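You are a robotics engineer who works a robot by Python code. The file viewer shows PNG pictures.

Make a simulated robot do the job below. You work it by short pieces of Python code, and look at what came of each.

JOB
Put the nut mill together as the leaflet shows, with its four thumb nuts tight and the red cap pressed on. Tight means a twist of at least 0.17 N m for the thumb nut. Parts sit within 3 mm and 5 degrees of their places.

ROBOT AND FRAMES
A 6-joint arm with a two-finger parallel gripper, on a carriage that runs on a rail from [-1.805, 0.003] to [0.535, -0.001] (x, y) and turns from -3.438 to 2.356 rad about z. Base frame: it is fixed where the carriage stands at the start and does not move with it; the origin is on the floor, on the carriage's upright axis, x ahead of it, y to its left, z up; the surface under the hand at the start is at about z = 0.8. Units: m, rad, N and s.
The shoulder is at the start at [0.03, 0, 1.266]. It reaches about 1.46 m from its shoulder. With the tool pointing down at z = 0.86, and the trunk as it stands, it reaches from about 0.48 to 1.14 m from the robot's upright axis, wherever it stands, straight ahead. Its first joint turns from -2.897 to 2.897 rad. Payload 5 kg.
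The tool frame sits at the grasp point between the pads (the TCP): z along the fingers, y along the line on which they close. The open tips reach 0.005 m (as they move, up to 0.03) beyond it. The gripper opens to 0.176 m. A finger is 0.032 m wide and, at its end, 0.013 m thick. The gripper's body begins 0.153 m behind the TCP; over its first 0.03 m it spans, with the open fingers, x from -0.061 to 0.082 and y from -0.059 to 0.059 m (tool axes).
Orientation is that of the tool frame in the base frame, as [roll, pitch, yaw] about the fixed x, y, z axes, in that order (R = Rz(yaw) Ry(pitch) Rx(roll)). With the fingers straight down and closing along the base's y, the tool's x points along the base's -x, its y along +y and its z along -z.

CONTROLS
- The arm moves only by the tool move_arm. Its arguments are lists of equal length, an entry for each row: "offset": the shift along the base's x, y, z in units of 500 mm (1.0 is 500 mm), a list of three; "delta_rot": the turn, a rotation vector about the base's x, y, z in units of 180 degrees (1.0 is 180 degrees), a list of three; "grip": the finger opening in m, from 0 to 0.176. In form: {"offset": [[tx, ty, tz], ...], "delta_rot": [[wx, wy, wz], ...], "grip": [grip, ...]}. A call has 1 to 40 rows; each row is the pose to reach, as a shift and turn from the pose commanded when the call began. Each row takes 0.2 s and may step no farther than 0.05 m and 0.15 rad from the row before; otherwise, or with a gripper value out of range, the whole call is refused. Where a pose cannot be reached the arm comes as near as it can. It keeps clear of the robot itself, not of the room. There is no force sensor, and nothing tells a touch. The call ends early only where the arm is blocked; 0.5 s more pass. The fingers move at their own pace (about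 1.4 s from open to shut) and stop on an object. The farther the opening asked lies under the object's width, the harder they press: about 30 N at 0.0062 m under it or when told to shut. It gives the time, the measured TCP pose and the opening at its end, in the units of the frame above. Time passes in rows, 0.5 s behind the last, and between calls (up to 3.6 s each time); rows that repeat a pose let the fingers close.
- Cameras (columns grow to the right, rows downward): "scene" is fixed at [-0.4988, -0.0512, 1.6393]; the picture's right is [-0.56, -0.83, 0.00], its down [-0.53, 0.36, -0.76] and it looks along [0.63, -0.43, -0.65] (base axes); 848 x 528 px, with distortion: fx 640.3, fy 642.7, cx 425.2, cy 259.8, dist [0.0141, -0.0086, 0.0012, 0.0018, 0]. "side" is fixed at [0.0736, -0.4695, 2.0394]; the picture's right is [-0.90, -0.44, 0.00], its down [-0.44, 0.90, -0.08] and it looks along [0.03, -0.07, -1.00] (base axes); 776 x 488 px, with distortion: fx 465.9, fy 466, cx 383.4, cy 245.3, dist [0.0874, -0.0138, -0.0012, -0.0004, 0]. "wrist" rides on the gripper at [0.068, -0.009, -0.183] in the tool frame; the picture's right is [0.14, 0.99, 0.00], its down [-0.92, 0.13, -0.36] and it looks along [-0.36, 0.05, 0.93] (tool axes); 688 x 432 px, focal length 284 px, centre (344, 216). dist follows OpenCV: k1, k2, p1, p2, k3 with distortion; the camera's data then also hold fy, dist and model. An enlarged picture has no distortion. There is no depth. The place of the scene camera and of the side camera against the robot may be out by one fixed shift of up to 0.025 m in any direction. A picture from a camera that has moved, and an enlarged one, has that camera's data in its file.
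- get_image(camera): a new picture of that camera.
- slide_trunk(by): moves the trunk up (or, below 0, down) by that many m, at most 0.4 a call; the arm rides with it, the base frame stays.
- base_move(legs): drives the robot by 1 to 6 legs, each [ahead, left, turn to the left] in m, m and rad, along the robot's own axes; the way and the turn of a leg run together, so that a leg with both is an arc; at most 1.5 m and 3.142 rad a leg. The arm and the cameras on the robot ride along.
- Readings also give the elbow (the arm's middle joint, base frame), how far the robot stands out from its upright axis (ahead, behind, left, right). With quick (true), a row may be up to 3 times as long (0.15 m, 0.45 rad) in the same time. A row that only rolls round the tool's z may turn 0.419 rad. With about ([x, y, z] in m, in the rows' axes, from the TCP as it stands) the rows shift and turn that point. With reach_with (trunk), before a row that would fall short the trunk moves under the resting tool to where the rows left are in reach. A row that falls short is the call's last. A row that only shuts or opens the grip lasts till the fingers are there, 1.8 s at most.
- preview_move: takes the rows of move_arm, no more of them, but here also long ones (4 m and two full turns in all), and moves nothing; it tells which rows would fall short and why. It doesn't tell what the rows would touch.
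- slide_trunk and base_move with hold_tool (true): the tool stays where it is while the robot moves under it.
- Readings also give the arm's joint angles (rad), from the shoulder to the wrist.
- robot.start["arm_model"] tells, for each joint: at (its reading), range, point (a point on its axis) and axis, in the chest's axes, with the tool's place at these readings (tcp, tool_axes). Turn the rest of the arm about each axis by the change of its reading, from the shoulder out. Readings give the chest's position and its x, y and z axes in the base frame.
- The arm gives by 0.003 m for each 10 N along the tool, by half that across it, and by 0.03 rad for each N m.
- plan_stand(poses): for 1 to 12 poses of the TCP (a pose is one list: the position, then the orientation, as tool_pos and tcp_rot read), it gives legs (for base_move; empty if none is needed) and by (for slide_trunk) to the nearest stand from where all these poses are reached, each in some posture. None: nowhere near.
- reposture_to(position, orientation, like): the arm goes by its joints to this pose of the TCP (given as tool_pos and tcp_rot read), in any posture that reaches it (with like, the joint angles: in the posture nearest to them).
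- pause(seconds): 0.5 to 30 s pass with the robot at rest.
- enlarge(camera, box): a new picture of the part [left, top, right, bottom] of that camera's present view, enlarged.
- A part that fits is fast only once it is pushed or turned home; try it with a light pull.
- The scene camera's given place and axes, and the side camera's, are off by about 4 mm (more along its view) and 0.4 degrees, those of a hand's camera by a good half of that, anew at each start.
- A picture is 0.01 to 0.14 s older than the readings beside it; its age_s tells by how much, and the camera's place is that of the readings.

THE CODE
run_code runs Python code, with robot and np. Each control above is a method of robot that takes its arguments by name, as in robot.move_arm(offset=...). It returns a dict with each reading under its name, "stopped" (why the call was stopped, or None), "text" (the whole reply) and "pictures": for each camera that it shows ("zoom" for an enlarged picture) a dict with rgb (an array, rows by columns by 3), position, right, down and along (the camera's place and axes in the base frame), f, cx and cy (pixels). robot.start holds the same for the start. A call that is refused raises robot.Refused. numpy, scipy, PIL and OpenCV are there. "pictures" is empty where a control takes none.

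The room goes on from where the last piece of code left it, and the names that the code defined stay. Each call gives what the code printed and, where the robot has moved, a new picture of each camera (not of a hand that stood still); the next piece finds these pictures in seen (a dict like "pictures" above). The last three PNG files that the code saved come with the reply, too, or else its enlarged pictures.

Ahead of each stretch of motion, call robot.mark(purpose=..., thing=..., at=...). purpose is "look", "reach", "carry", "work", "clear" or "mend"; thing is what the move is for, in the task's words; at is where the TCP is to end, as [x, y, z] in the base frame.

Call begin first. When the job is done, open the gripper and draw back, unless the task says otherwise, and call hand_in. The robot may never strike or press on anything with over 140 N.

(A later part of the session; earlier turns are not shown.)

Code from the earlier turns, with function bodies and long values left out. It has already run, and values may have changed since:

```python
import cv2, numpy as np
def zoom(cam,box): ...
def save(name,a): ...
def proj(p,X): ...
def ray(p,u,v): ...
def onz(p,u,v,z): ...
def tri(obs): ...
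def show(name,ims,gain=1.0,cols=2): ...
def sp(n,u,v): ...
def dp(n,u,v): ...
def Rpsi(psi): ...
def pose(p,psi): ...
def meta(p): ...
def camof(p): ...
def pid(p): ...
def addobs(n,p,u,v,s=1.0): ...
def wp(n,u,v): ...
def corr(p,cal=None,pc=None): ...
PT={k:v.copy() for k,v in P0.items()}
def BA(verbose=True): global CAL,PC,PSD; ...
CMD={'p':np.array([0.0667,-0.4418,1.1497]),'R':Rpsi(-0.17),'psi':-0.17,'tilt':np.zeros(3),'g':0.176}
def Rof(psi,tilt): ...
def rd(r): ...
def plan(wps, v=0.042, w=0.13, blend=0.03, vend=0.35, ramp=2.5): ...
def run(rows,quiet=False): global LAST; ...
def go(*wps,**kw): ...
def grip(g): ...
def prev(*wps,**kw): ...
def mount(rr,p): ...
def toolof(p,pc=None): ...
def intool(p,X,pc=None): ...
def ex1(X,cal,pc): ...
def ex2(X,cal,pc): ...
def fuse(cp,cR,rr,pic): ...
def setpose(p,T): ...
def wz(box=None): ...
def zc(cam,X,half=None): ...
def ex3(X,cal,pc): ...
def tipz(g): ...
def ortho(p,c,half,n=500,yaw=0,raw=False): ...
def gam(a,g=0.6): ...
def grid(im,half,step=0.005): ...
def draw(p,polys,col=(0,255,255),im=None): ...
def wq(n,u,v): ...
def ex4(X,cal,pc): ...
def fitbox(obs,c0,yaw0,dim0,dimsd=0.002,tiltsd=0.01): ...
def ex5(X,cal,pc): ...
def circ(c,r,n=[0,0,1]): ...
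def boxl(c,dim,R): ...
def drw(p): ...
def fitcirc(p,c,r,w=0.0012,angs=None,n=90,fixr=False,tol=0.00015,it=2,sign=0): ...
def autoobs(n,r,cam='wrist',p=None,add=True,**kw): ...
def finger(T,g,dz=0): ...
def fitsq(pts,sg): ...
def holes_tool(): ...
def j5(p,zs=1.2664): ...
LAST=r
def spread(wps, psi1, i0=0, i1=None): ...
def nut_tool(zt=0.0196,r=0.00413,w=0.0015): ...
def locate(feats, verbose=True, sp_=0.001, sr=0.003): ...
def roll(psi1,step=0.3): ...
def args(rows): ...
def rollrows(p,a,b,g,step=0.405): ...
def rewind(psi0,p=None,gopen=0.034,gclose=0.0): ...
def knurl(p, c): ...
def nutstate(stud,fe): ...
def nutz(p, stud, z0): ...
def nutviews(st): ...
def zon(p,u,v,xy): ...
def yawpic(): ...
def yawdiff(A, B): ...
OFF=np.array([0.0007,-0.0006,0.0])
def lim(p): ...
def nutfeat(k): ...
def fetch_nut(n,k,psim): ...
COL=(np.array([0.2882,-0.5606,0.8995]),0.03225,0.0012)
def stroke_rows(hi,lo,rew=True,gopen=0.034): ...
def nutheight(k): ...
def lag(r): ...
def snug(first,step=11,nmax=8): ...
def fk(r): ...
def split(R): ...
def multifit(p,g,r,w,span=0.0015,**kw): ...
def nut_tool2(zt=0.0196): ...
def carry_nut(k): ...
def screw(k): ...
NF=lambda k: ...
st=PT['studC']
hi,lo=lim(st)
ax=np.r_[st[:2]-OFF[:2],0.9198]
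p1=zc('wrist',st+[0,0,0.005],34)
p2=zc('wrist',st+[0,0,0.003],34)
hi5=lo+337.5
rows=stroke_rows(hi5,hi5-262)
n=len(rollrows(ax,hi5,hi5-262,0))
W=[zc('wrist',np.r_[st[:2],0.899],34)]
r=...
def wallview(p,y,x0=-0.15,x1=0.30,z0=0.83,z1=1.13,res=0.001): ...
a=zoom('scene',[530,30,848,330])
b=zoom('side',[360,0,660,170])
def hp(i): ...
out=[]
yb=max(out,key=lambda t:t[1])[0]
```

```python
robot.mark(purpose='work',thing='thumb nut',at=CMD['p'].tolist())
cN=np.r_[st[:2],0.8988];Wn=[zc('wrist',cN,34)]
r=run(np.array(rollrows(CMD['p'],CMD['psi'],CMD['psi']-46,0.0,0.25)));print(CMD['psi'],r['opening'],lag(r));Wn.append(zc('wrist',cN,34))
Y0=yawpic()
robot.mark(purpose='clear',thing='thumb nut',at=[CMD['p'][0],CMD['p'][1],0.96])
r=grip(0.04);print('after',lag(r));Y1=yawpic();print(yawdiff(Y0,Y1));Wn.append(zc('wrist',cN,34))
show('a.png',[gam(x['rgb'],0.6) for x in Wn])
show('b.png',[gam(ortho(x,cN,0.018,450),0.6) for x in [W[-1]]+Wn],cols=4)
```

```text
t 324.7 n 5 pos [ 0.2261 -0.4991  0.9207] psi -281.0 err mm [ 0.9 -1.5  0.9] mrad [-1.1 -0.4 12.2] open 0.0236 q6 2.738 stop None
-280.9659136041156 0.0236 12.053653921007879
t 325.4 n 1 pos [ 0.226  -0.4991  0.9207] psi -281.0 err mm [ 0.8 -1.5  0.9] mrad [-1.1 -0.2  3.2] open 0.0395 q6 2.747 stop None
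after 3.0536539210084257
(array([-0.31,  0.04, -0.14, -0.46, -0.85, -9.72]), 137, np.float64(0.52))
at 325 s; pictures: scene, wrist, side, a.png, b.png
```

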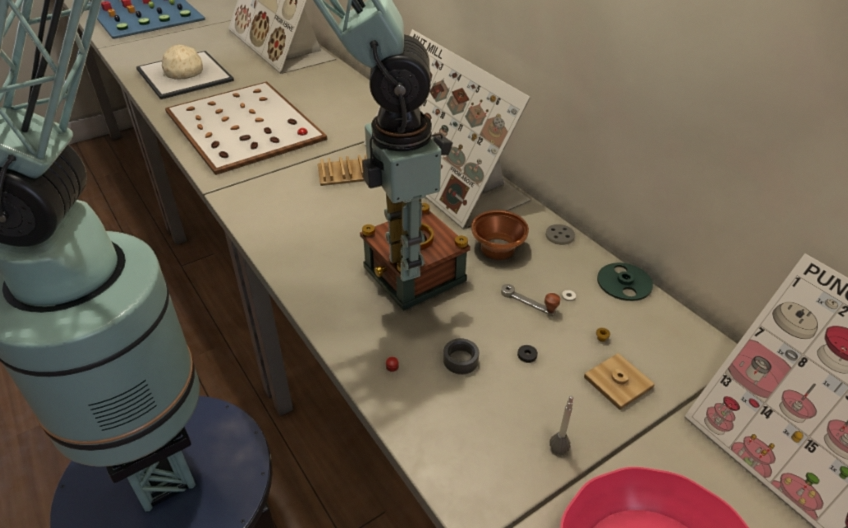

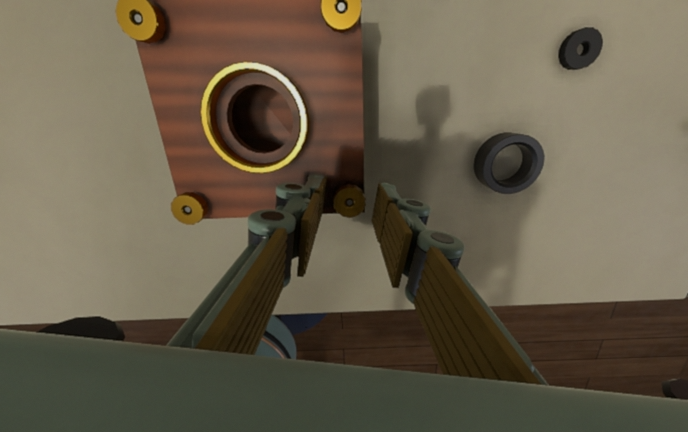

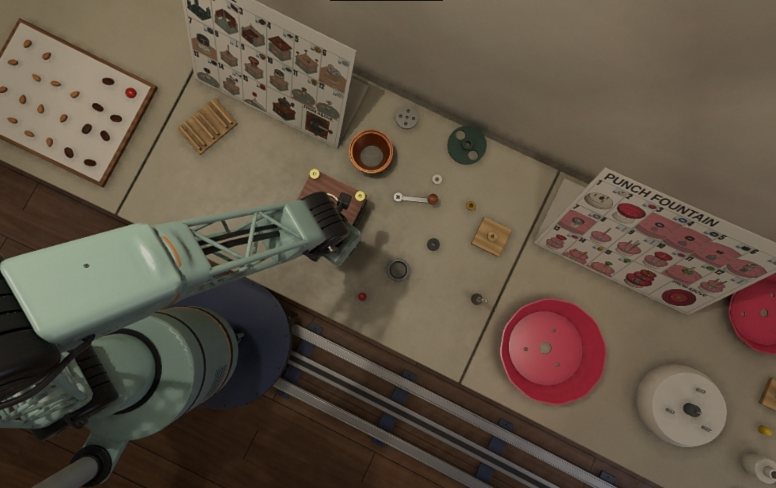

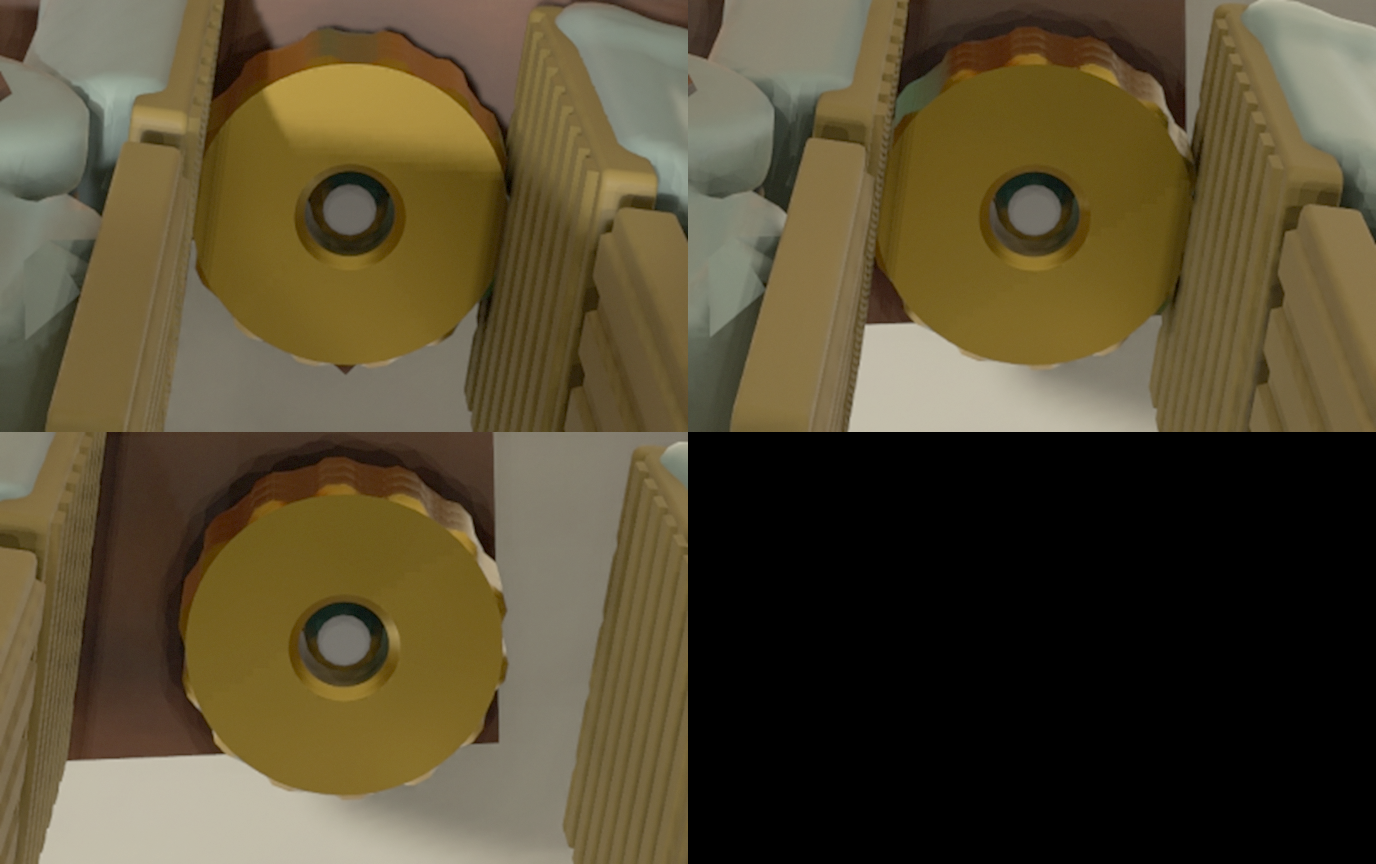

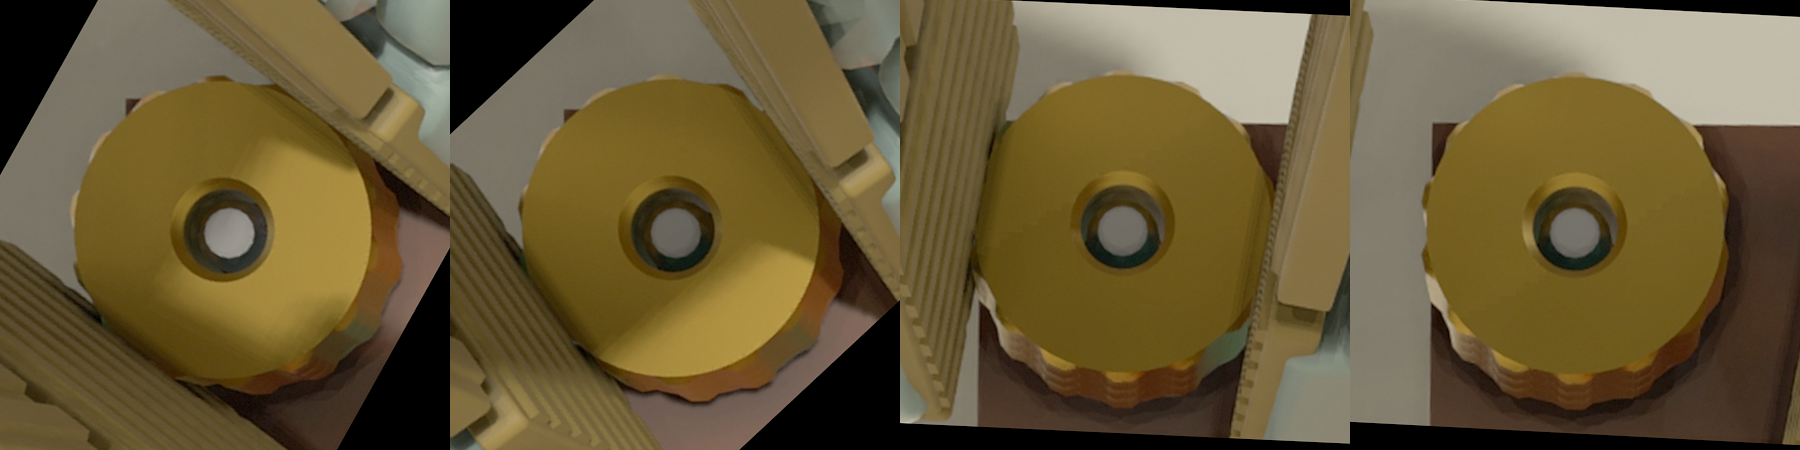

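View /workdir/runs/start0/l2.png

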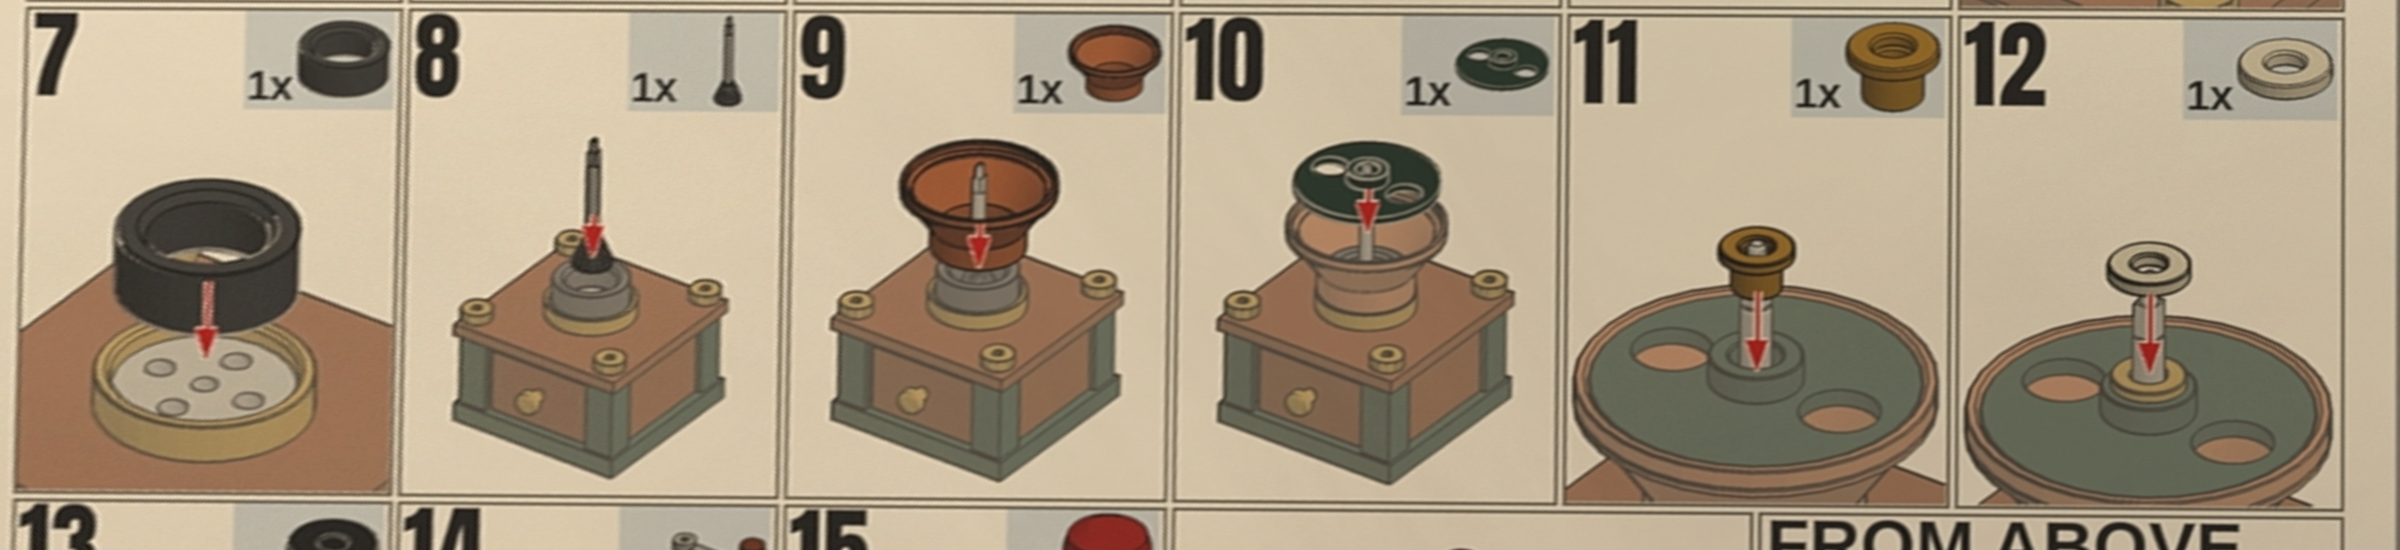

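View /workdir/runs/start0/l3.png

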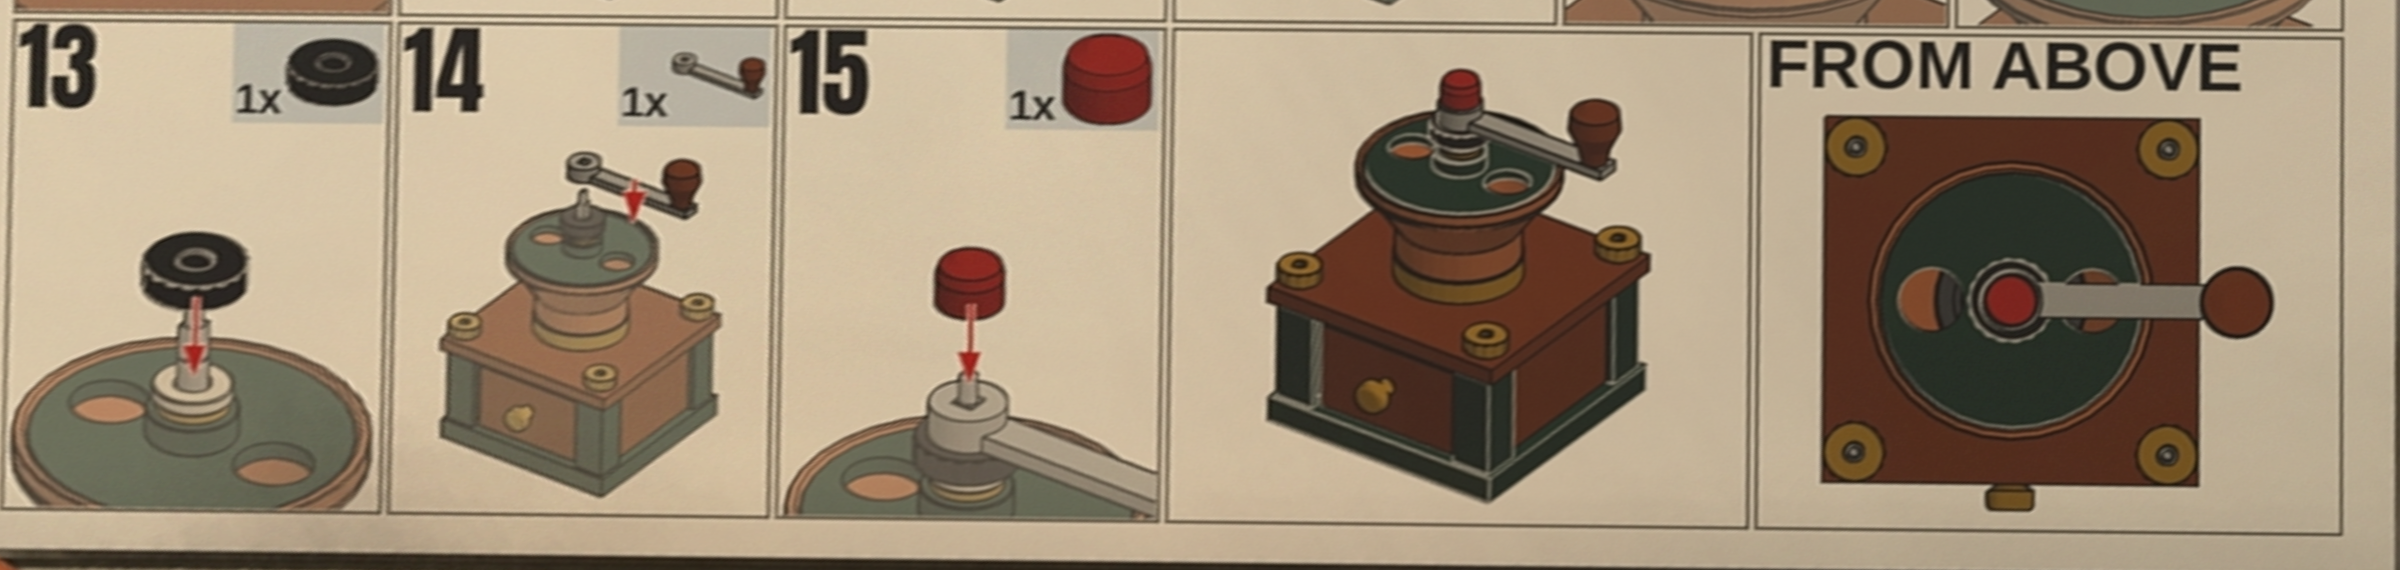

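```python
import inspect
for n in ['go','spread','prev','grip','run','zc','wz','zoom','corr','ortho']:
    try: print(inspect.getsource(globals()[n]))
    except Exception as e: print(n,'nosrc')
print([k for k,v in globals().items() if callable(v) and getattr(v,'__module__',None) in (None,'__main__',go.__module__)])
a=robot.get_image(camera='scene')['pictures']['scene'];b=robot.get_image(camera='side')['pictures']['side']
show('now.png',[a,b])
```

```text
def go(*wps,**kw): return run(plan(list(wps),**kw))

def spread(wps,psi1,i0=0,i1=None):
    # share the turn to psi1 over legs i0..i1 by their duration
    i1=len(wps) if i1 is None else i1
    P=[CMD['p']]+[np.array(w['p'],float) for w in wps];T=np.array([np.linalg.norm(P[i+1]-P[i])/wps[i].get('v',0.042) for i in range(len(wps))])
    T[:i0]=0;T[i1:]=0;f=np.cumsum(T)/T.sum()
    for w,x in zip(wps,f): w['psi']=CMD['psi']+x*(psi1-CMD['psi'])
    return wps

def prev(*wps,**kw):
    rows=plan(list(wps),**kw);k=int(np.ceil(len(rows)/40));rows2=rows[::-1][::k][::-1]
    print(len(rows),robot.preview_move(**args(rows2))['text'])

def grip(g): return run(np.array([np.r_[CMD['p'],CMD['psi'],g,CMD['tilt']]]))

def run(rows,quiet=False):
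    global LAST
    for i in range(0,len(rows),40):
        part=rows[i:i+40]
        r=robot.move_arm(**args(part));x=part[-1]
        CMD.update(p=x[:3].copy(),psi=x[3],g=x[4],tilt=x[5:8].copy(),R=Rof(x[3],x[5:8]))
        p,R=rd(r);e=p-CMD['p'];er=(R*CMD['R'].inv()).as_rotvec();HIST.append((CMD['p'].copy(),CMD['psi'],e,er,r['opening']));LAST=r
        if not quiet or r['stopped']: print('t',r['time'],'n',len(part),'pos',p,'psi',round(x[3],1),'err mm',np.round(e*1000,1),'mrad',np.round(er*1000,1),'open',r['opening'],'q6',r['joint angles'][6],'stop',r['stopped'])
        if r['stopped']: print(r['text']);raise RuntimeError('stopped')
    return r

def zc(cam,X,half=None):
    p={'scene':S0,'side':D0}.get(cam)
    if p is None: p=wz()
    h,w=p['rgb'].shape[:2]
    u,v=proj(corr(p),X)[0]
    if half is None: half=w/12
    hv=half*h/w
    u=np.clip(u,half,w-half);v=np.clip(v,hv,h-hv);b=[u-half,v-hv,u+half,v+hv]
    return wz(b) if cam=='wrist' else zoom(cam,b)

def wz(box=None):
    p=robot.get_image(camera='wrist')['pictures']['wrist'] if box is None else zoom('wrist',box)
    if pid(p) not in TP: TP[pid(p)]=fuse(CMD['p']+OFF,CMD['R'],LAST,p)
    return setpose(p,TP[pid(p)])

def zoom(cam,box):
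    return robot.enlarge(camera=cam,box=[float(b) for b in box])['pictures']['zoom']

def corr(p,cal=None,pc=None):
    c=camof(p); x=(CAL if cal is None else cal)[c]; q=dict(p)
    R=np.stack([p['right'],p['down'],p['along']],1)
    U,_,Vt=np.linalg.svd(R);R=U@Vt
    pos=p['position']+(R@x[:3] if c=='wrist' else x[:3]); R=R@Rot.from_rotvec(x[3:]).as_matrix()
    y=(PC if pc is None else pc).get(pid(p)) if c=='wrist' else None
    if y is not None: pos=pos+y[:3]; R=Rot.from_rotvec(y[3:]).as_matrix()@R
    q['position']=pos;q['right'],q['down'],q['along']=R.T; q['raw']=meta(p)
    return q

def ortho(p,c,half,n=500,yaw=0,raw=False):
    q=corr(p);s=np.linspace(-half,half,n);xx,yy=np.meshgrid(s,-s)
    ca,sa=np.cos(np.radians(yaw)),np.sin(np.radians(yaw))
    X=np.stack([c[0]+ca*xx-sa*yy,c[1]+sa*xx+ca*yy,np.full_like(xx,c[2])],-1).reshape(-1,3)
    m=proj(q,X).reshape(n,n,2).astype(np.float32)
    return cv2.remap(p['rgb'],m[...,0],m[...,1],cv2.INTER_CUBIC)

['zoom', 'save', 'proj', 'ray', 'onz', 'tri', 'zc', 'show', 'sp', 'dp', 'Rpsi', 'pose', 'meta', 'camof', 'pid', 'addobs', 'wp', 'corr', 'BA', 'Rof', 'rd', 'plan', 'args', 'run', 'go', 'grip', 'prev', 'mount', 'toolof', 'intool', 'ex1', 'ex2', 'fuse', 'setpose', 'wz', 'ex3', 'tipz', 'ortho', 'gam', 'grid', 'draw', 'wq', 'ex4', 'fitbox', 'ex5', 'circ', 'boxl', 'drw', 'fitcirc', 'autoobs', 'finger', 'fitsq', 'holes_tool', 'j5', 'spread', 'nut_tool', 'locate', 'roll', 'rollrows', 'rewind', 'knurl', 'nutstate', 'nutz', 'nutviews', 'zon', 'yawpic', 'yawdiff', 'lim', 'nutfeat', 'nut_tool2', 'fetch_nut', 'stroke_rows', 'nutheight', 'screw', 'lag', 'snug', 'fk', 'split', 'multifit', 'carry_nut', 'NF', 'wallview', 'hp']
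at 325 s; pictures: now.png
```

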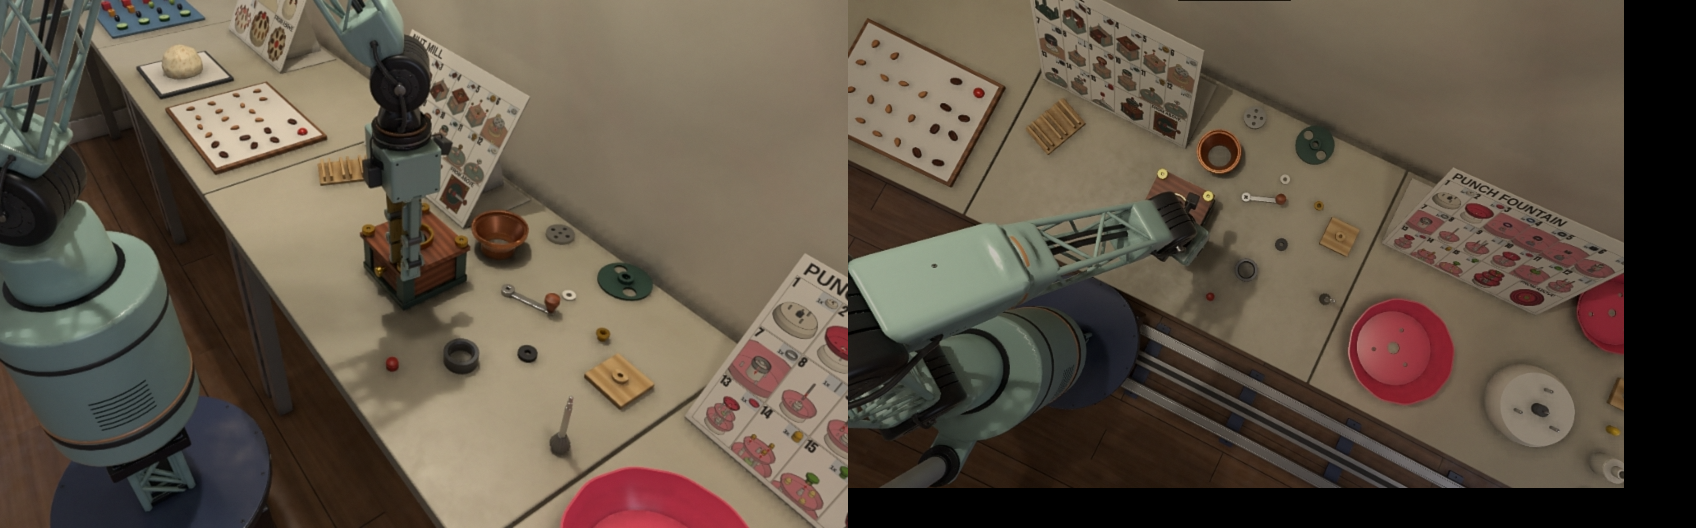

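View /workdir/runs/start0/l1.png

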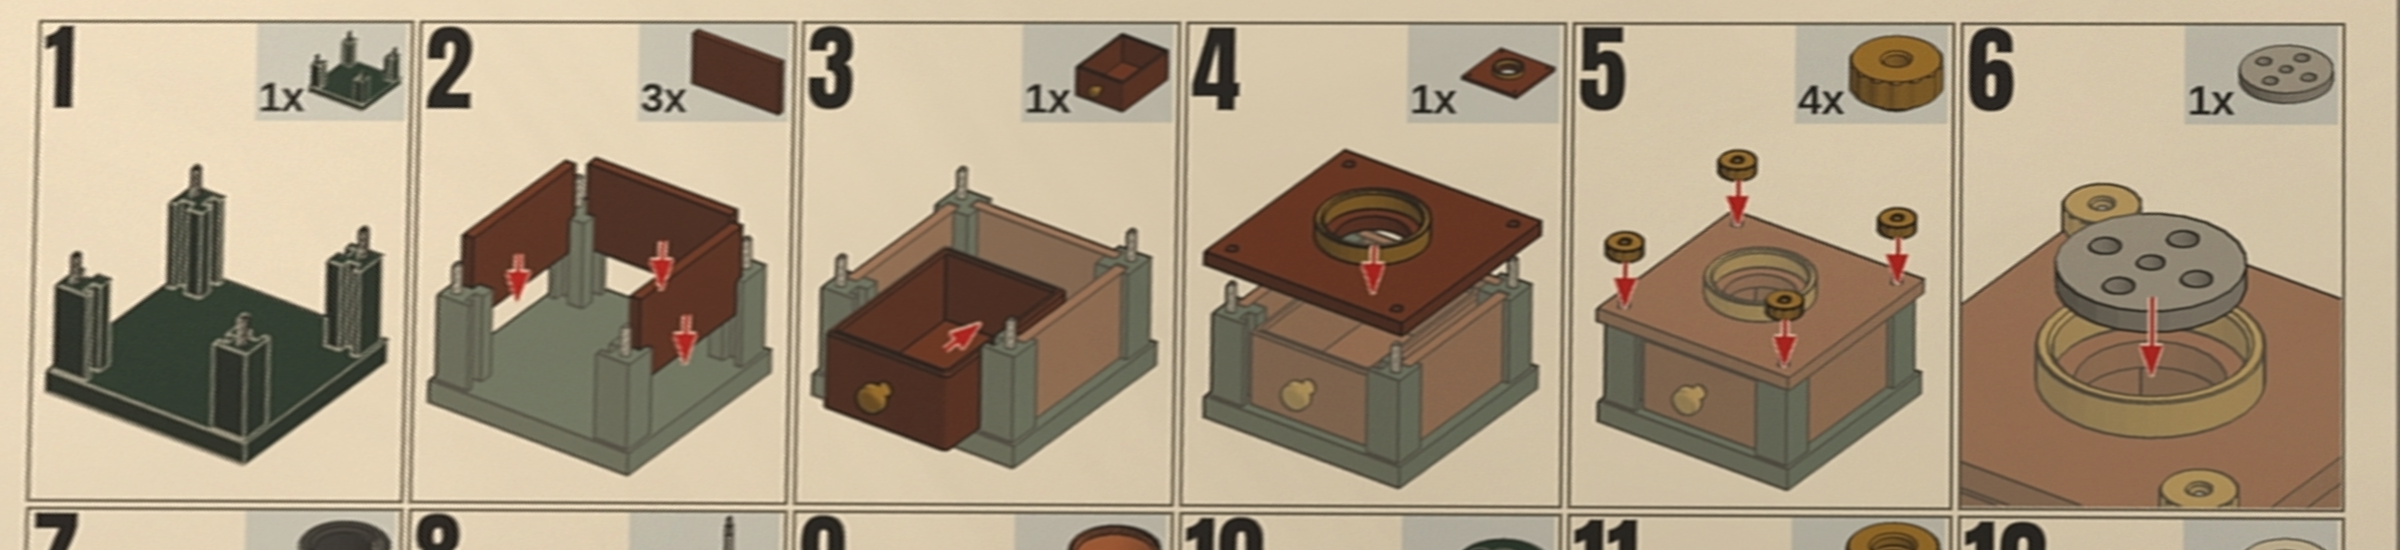

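```python
ims=[]
for nm,half in(('sieve',0.04),('lid',0.065),('hopper',0.07)):
    for cam in('side','scene'):
        p=zc(cam,PT[nm],half=45 if cam=='side' else 60)
        ims.append(grid(gam(ortho(p,PT[nm],half,500)),half,0.01))
show('o.png',[ims[i] for i in(0,2,4,1,3,5)],cols=3)
```

```text
at 325 s; pictures: o.png
```

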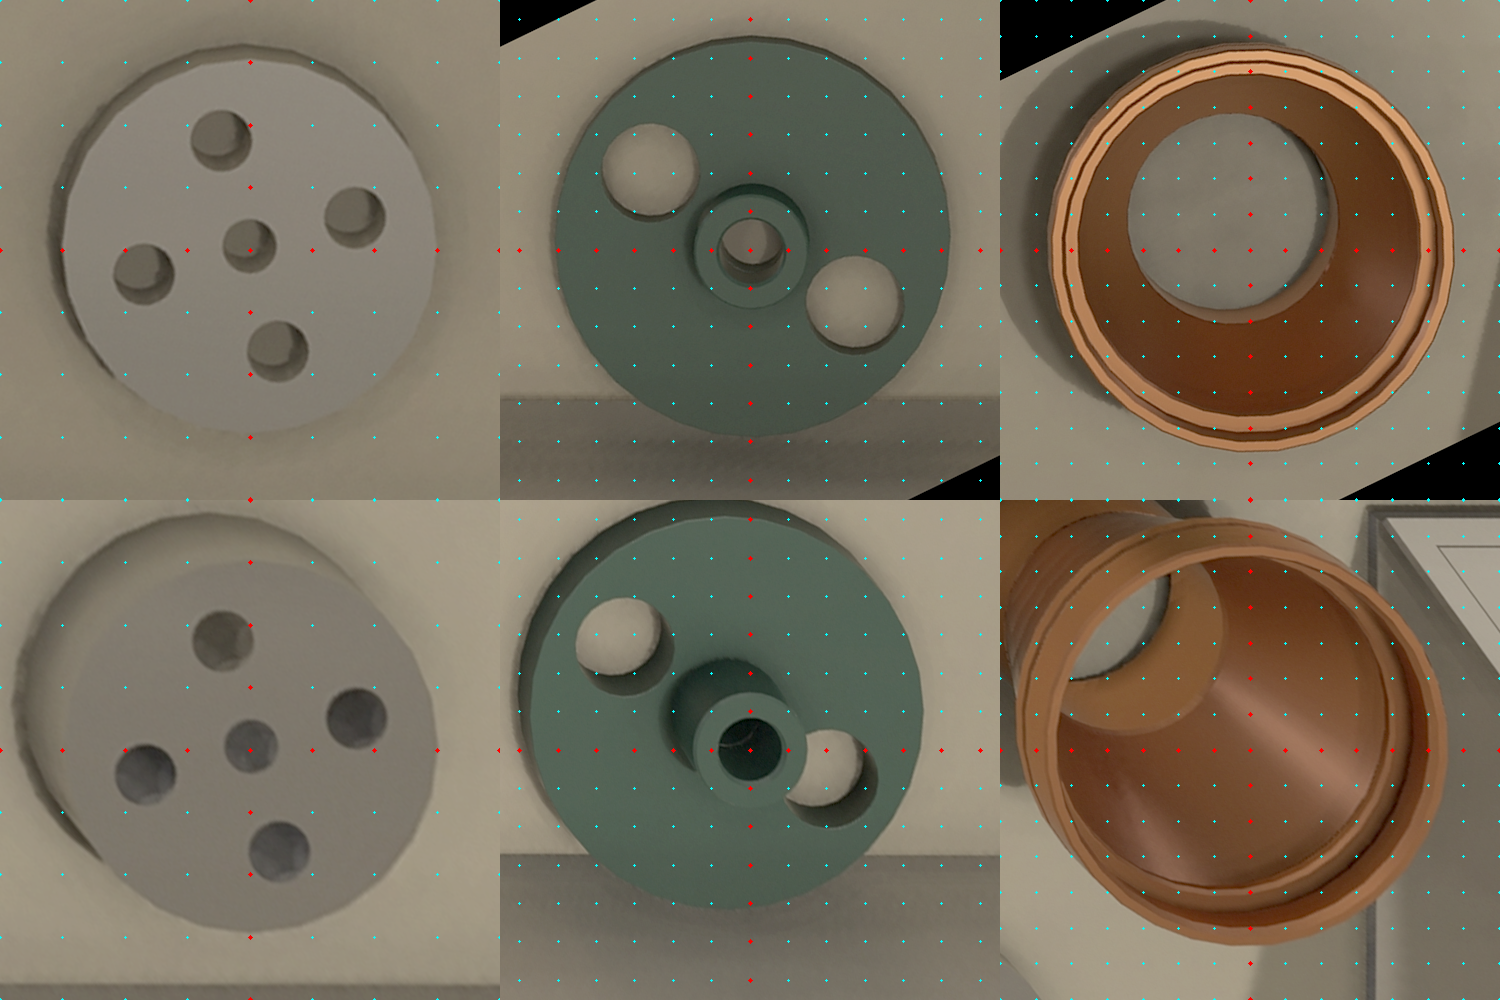

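```python
PT['sieve']=np.array([0.2174,-0.8815,0.8058])
robot.mark(purpose='reach',thing='sieve disc',at=[0.2174,-0.8725,0.831])
tl=[-np.radians(2),0,0]
wps=spread([dict(p=[0.2252,-0.4976,0.96],v=0.03),dict(p=[0.213,-0.79,0.96],g=0.076)],-90)
wps+=[dict(p=[0.2167,-0.868,0.90],tilt=tl,v=0.03),dict(p=[0.2167,-0.872,0.862],v=0.02)]
prev(*wps,w=0.146)
print(j5([0.2167,-0.872,0.83],1.067))
go(*wps,w=0.146)
a=zc('side',[0.217,-0.9,1.05],half=90);b=zc('scene',[0.217,-0.88,0.95],half=170);c=wz();d=zc('wrist',PT['sieve'],half=90)
show('o.png',[gam(a['rgb']),gam(b['rgb']),gam(c['rgb']),gam(draw(d,[circ(PT['sieve'],0.02975)]))])
```

```text
30 would fall short: row 24, 25, 26, 27, 28, 29, 30 (row 24: joint 6 at its end (1 is at the shoulder); short by 0.009 m and 2.862 rad; another posture of the arm reaches the last pose; with reach_with the robot looks for a place from which the rows are in reach)
(np.float64(50.3269747157012), np.float64(0.9370912922442509))
t 331.9 n 30 pos [ 0.2171 -0.8726  0.8618] psi -90.0 err mm [ 0.4 -0.6 -0.2] mrad [ 3.9 -0.6  1.2] open 0.0754 q6 -0.384 stop None
at 332 s; pictures: scene, wrist, side, o.png
```

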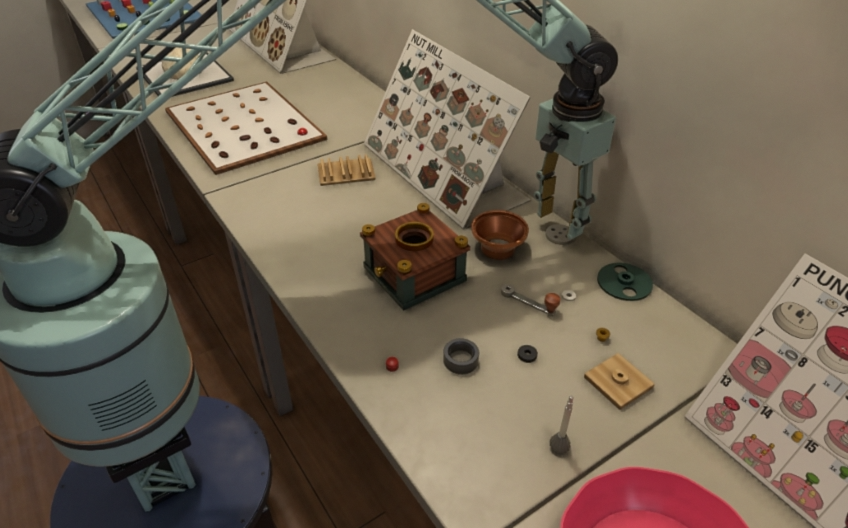

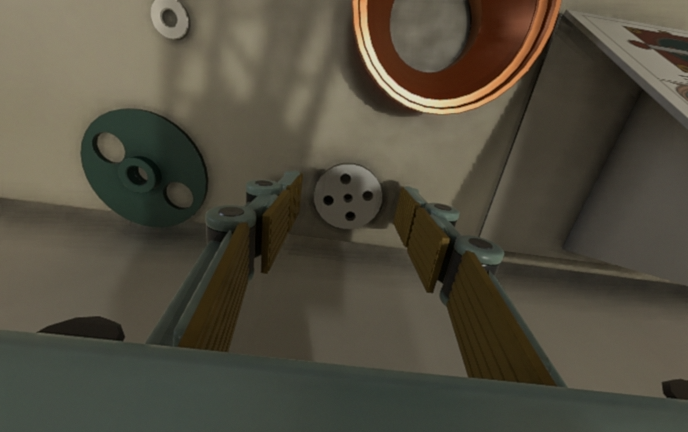

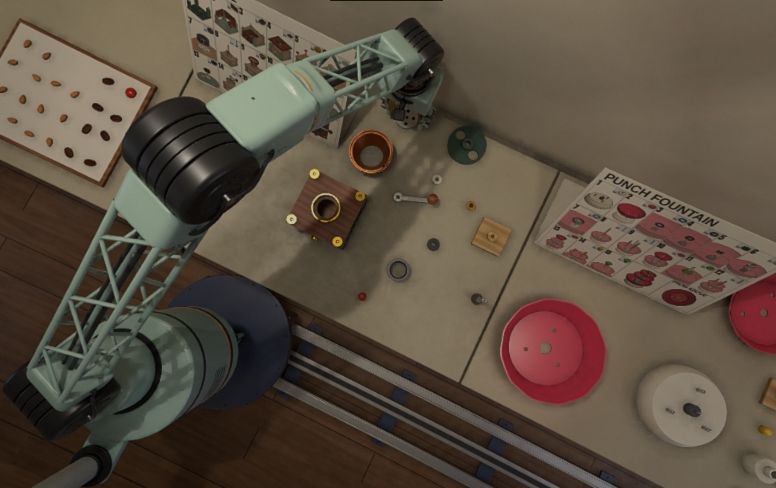

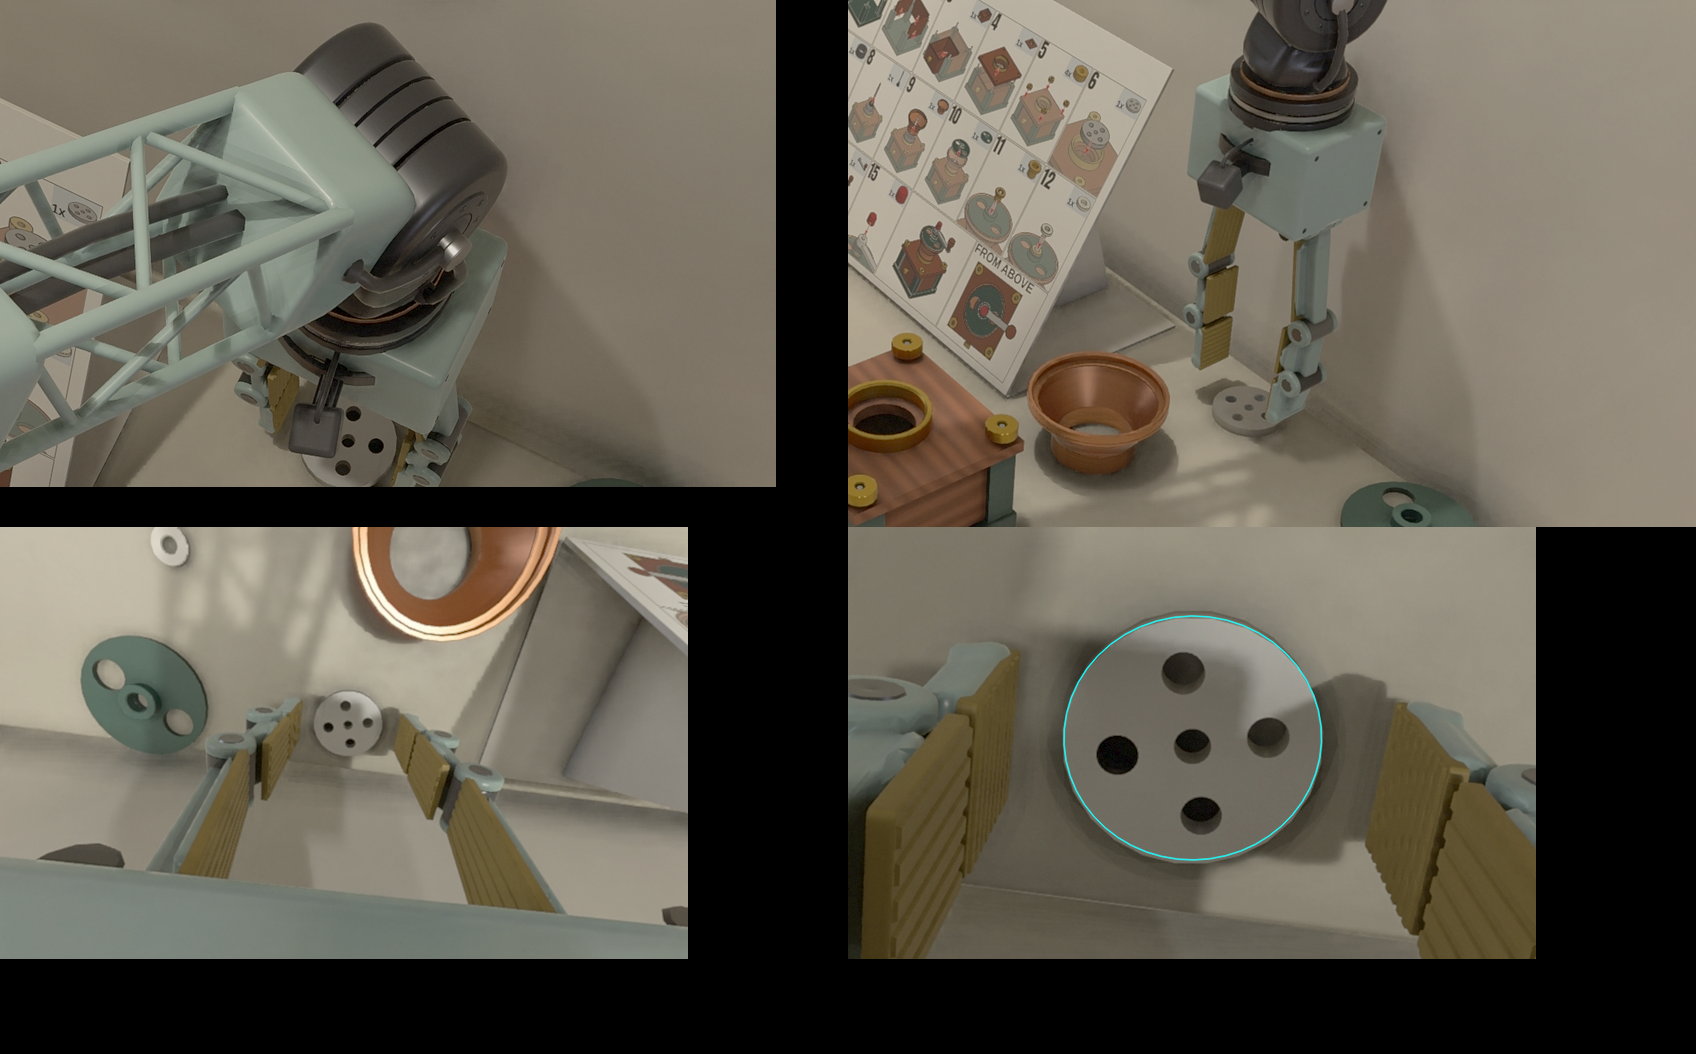

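```python
X,e=tri([(corr(a),507,243),(corr(b),1386-848,122)]);print('corner',X,e,intool(c,X))
cc,rr,f=fitcirc(d,PT['sieve'],0.02975,0.001);print(cc,rr,f,intool(d,cc))
T,ims=locate([(PT['sieve'],0.02975,0.001),(PT['washer'],0.0053,0.001),(PT['lid'],0.0148,0.001)])
s=zc('scene',[0.217,-0.878,0.83],half=45)
T=toolof(wz())
im=draw(s,finger(T,0.0754)+[circ(PT['sieve'],0.02975)])
w1=zc('wrist',T[0]+T[1]@np.array([0,0,0.025]),half=75)
show('o.png',[gam(im),gam(draw(w1,finger(T,0.0754)))]);print(T[0],tipz(0.0754),tipz(0.0595))
```

```text
corner [ 0.1597 -0.9053  1.0906] [0.00015436646850371615, 0.0001543664685039542] [-0.0398 -0.0575 -0.2276]
[ 0.2175 -0.8822  0.8058] 0.03002853902733576 1.0 [-0.0075  0.0001  0.0564]
  feat [ 0.2174 -0.8815  0.8058] d [ 0.11 -0.78] r 30.02 inl 1.0 True
  feat [ 0.0724 -0.7665  0.8036] d [ 0.79 -0.77] r 5.34 inl 0.98 True
  feat [ 0.0405 -0.8836  0.8139] d [ 0.18 -1.04] r 15.01 inl 0.81 True
locate n 3 res [ 0.8  0.7 -1.2  0.7  0.5 -1.5] tool-cmd mm [ 0.3  -0.09  0.1 ] mrad [ 5.6 -1.9  1.6]
[ 0.217  -0.8721  0.8621] 0.029096290248590017 0.029923970817696693
at 332 s; pictures: o.png
```

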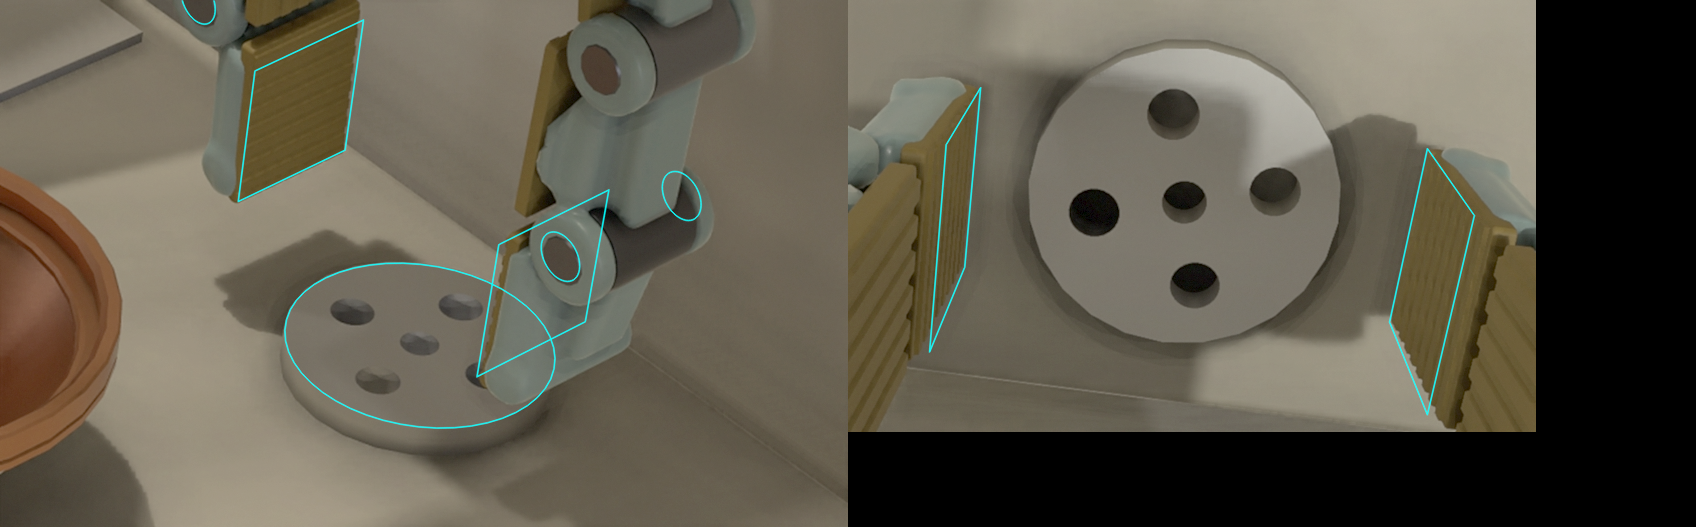

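```python
go(dict(p=[0.2170,-0.878,0.840],tilt=[0,0,0],g=0.070,v=0.015),dict(p=[0.2170,-0.878,0.8311],v=0.006))
grip(0.0)
s=zc('scene',[0.217,-0.878,0.815],half=45)
T=toolof(wz())
im=draw(s,finger(T,LAST['opening'])+[circ(PT['sieve'],0.03)])
w1=zc('wrist',PT['sieve'],half=75)
cc,rr,f=fitcirc(w1,PT['sieve'],0.03,0.0012);print(cc,rr,f,intool(w1,cc))
show('o.png',[gam(im),gam(draw(w1,[circ(cc,rr)]))])
```

```text
t 333.3 n 5 pos [ 0.2186 -0.8787  0.8316] psi -90.0 err mm [ 1.6 -0.7  0.5] mrad [ 1.  -0.6  2.2] open 0.0704 q6 -0.367 stop None
t 334.3 n 1 pos [ 0.2186 -0.8787  0.8316] psi -90.0 err mm [ 1.6 -0.7  0.5] mrad [ 1.  -0.6  2.2] open 0.0599 q6 -0.367 stop None
[ 0.218  -0.8812  0.8058] 0.0300244299428063 0.8666666666666667 [-0.0024 -0.0001  0.0254]
at 334 s; pictures: scene, wrist, side, o.png
```

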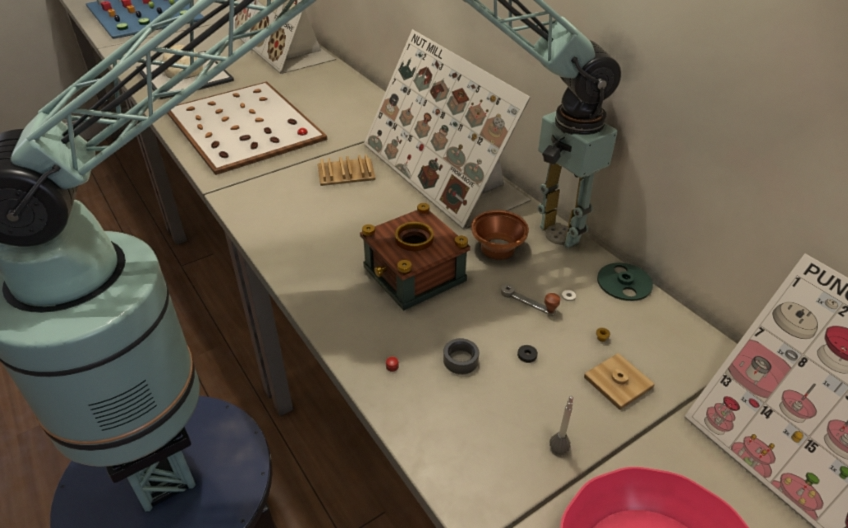

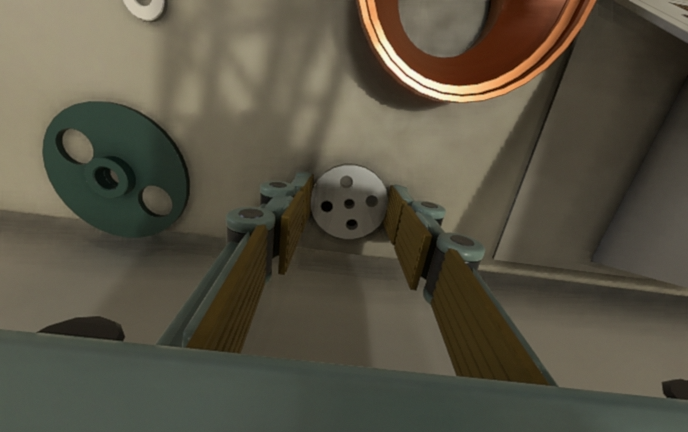

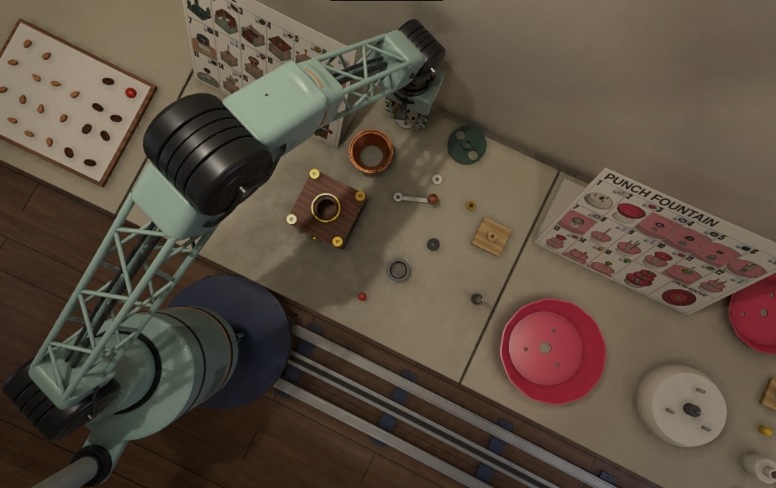

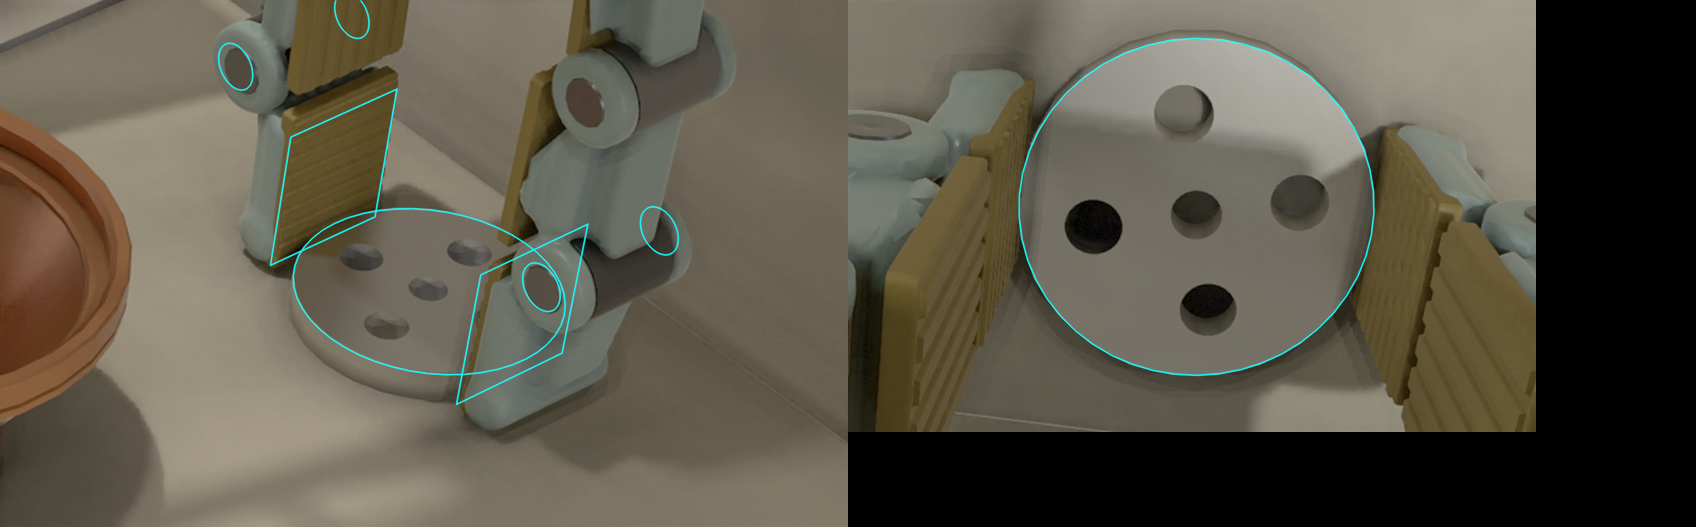

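```python
def holeyaw(p,c,rad,r,a0,n=4):
    H=[]
    for k in range(n):
        a=np.radians(a0+360/n*k);g=np.array(c)+rad*np.array([np.cos(a),np.sin(a),0])
        h,rr,f=fitcirc(p,g,r,0.0012);H.append(h);print('  hole',np.round((h-c)[:2]*1000,2),round(rr*1000,2),round(f,2))
    H=np.array(H);m=H.mean(0)
    return m,np.mean([((np.degrees(np.arctan2(*(h-m)[1::-1]))-360/n*k-a0+180)%360-180) for k,h in enumerate(H)])+a0
m,ya=holeyaw(w1,cc,0.0175,0.005,15);print(m,ya)
SV=intool(w1,cc);print(COL)
psi=-90-(ya+0.1);CC=np.array([0.2882,-0.5606,0.8995])
def tcp_for(X,off,psi): return np.array(X)-Rpsi(psi).apply(off)-OFF
hov=tcp_for(CC+[0,0,0.0073+0.007],SV,psi);print(hov,psi)
robot.mark(purpose='carry',thing='sieve disc',at=[float(hov[0]),float(hov[1]),0.930])
wps=[dict(p=[0.217,-0.877,0.845],v=0.012),dict(p=[0.22,-0.86,0.93],v=0.03),dict(p=[0.235,-0.77,0.965],v=0.035),dict(p=[hov[0]-0.003,hov[1]-0.012,0.965],v=0.035),dict(p=hov,v=0.012)]
go(*spread(wps,psi,2,4))
T,ims=locate([NF(k) for k in 'ABCD'])
X=T[0]+T[1]@SV;w1=zc('wrist',X,half=75);c2,rr,f=fitcirc(w1,X,0.03,0.0012);print('sieve',c2,rr,f,intool(w1,c2),'err',np.round((c2-CC)*1000,2))
print(holeyaw(w1,c2,0.0175,0.005,0))
s=zc('scene',CC,half=45)
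show('o.png',[gam(draw(s,[circ(c2,0.03),circ(CC,0.03225)])),gam(draw(w1,[circ(c2,rr),circ(CC,0.03225),circ(CC,0.03575)]))])
```

```text
hole [16.97  4.55] 4.93 1.0
  hole [-4.59 16.98] 4.93 0.93
  hole [-16.99  -4.56] 4.86 1.0
  hole [  4.57 -17.01] 4.9 1.0
[ 0.218  -0.8812  0.8058] 15.044628450118793
(array([ 0.2882, -0.5606,  0.8995]), 0.03225, 0.0012)
[ 0.2882 -0.5577  0.9392] -105.14462845011879
t 338.2 n 17 pos [ 0.2902 -0.5582  0.9391] psi -105.1 err mm [ 2.  -0.5 -0.1] mrad [-0.2 -0.6  1.5] open 0.0599 q6 -0.173 stop None
  feat [ 0.3507 -0.6236  0.8988] d [-0.02  0.22] r 11.54 inl 0.51 False
  feat [ 0.2256 -0.6233  0.8988] d [-0.07  0.14] r 11.93 inl 0.71 True
  feat [ 0.2259 -0.4982  0.8988] d [0.07 0.16] r 11.9 inl 0.84 True
  feat [ 0.3511 -0.4985  0.8988] d [-0.14  0.11] r 11.94 inl 1.0 True
locate n 3 res [ 0.1 -0.3 -0.3  0.2  0.2  0.1] tool-cmd mm [ 0.88 -0.97  0.04] mrad [ 0.7 -0.4  0.8]
sieve [ 0.2884 -0.561   0.9138] 0.030035329153225373 0.8444444444444444 [-0.0024 -0.0001  0.0254] err [ 0.2  -0.38 14.34]
  hole [17.6  -0.02] 4.88 0.98
  hole [ 0.03 17.58] 4.89 0.97
  hole [-17.62   0.05] 4.87 1.0
  hole [ -0.06 -17.57] 4.85 1.0
(array([ 0.2884, -0.561 ,  0.9138]), np.float64(-0.12423584854553127))
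at 338 s; pictures: scene, wrist, side, o.png
```

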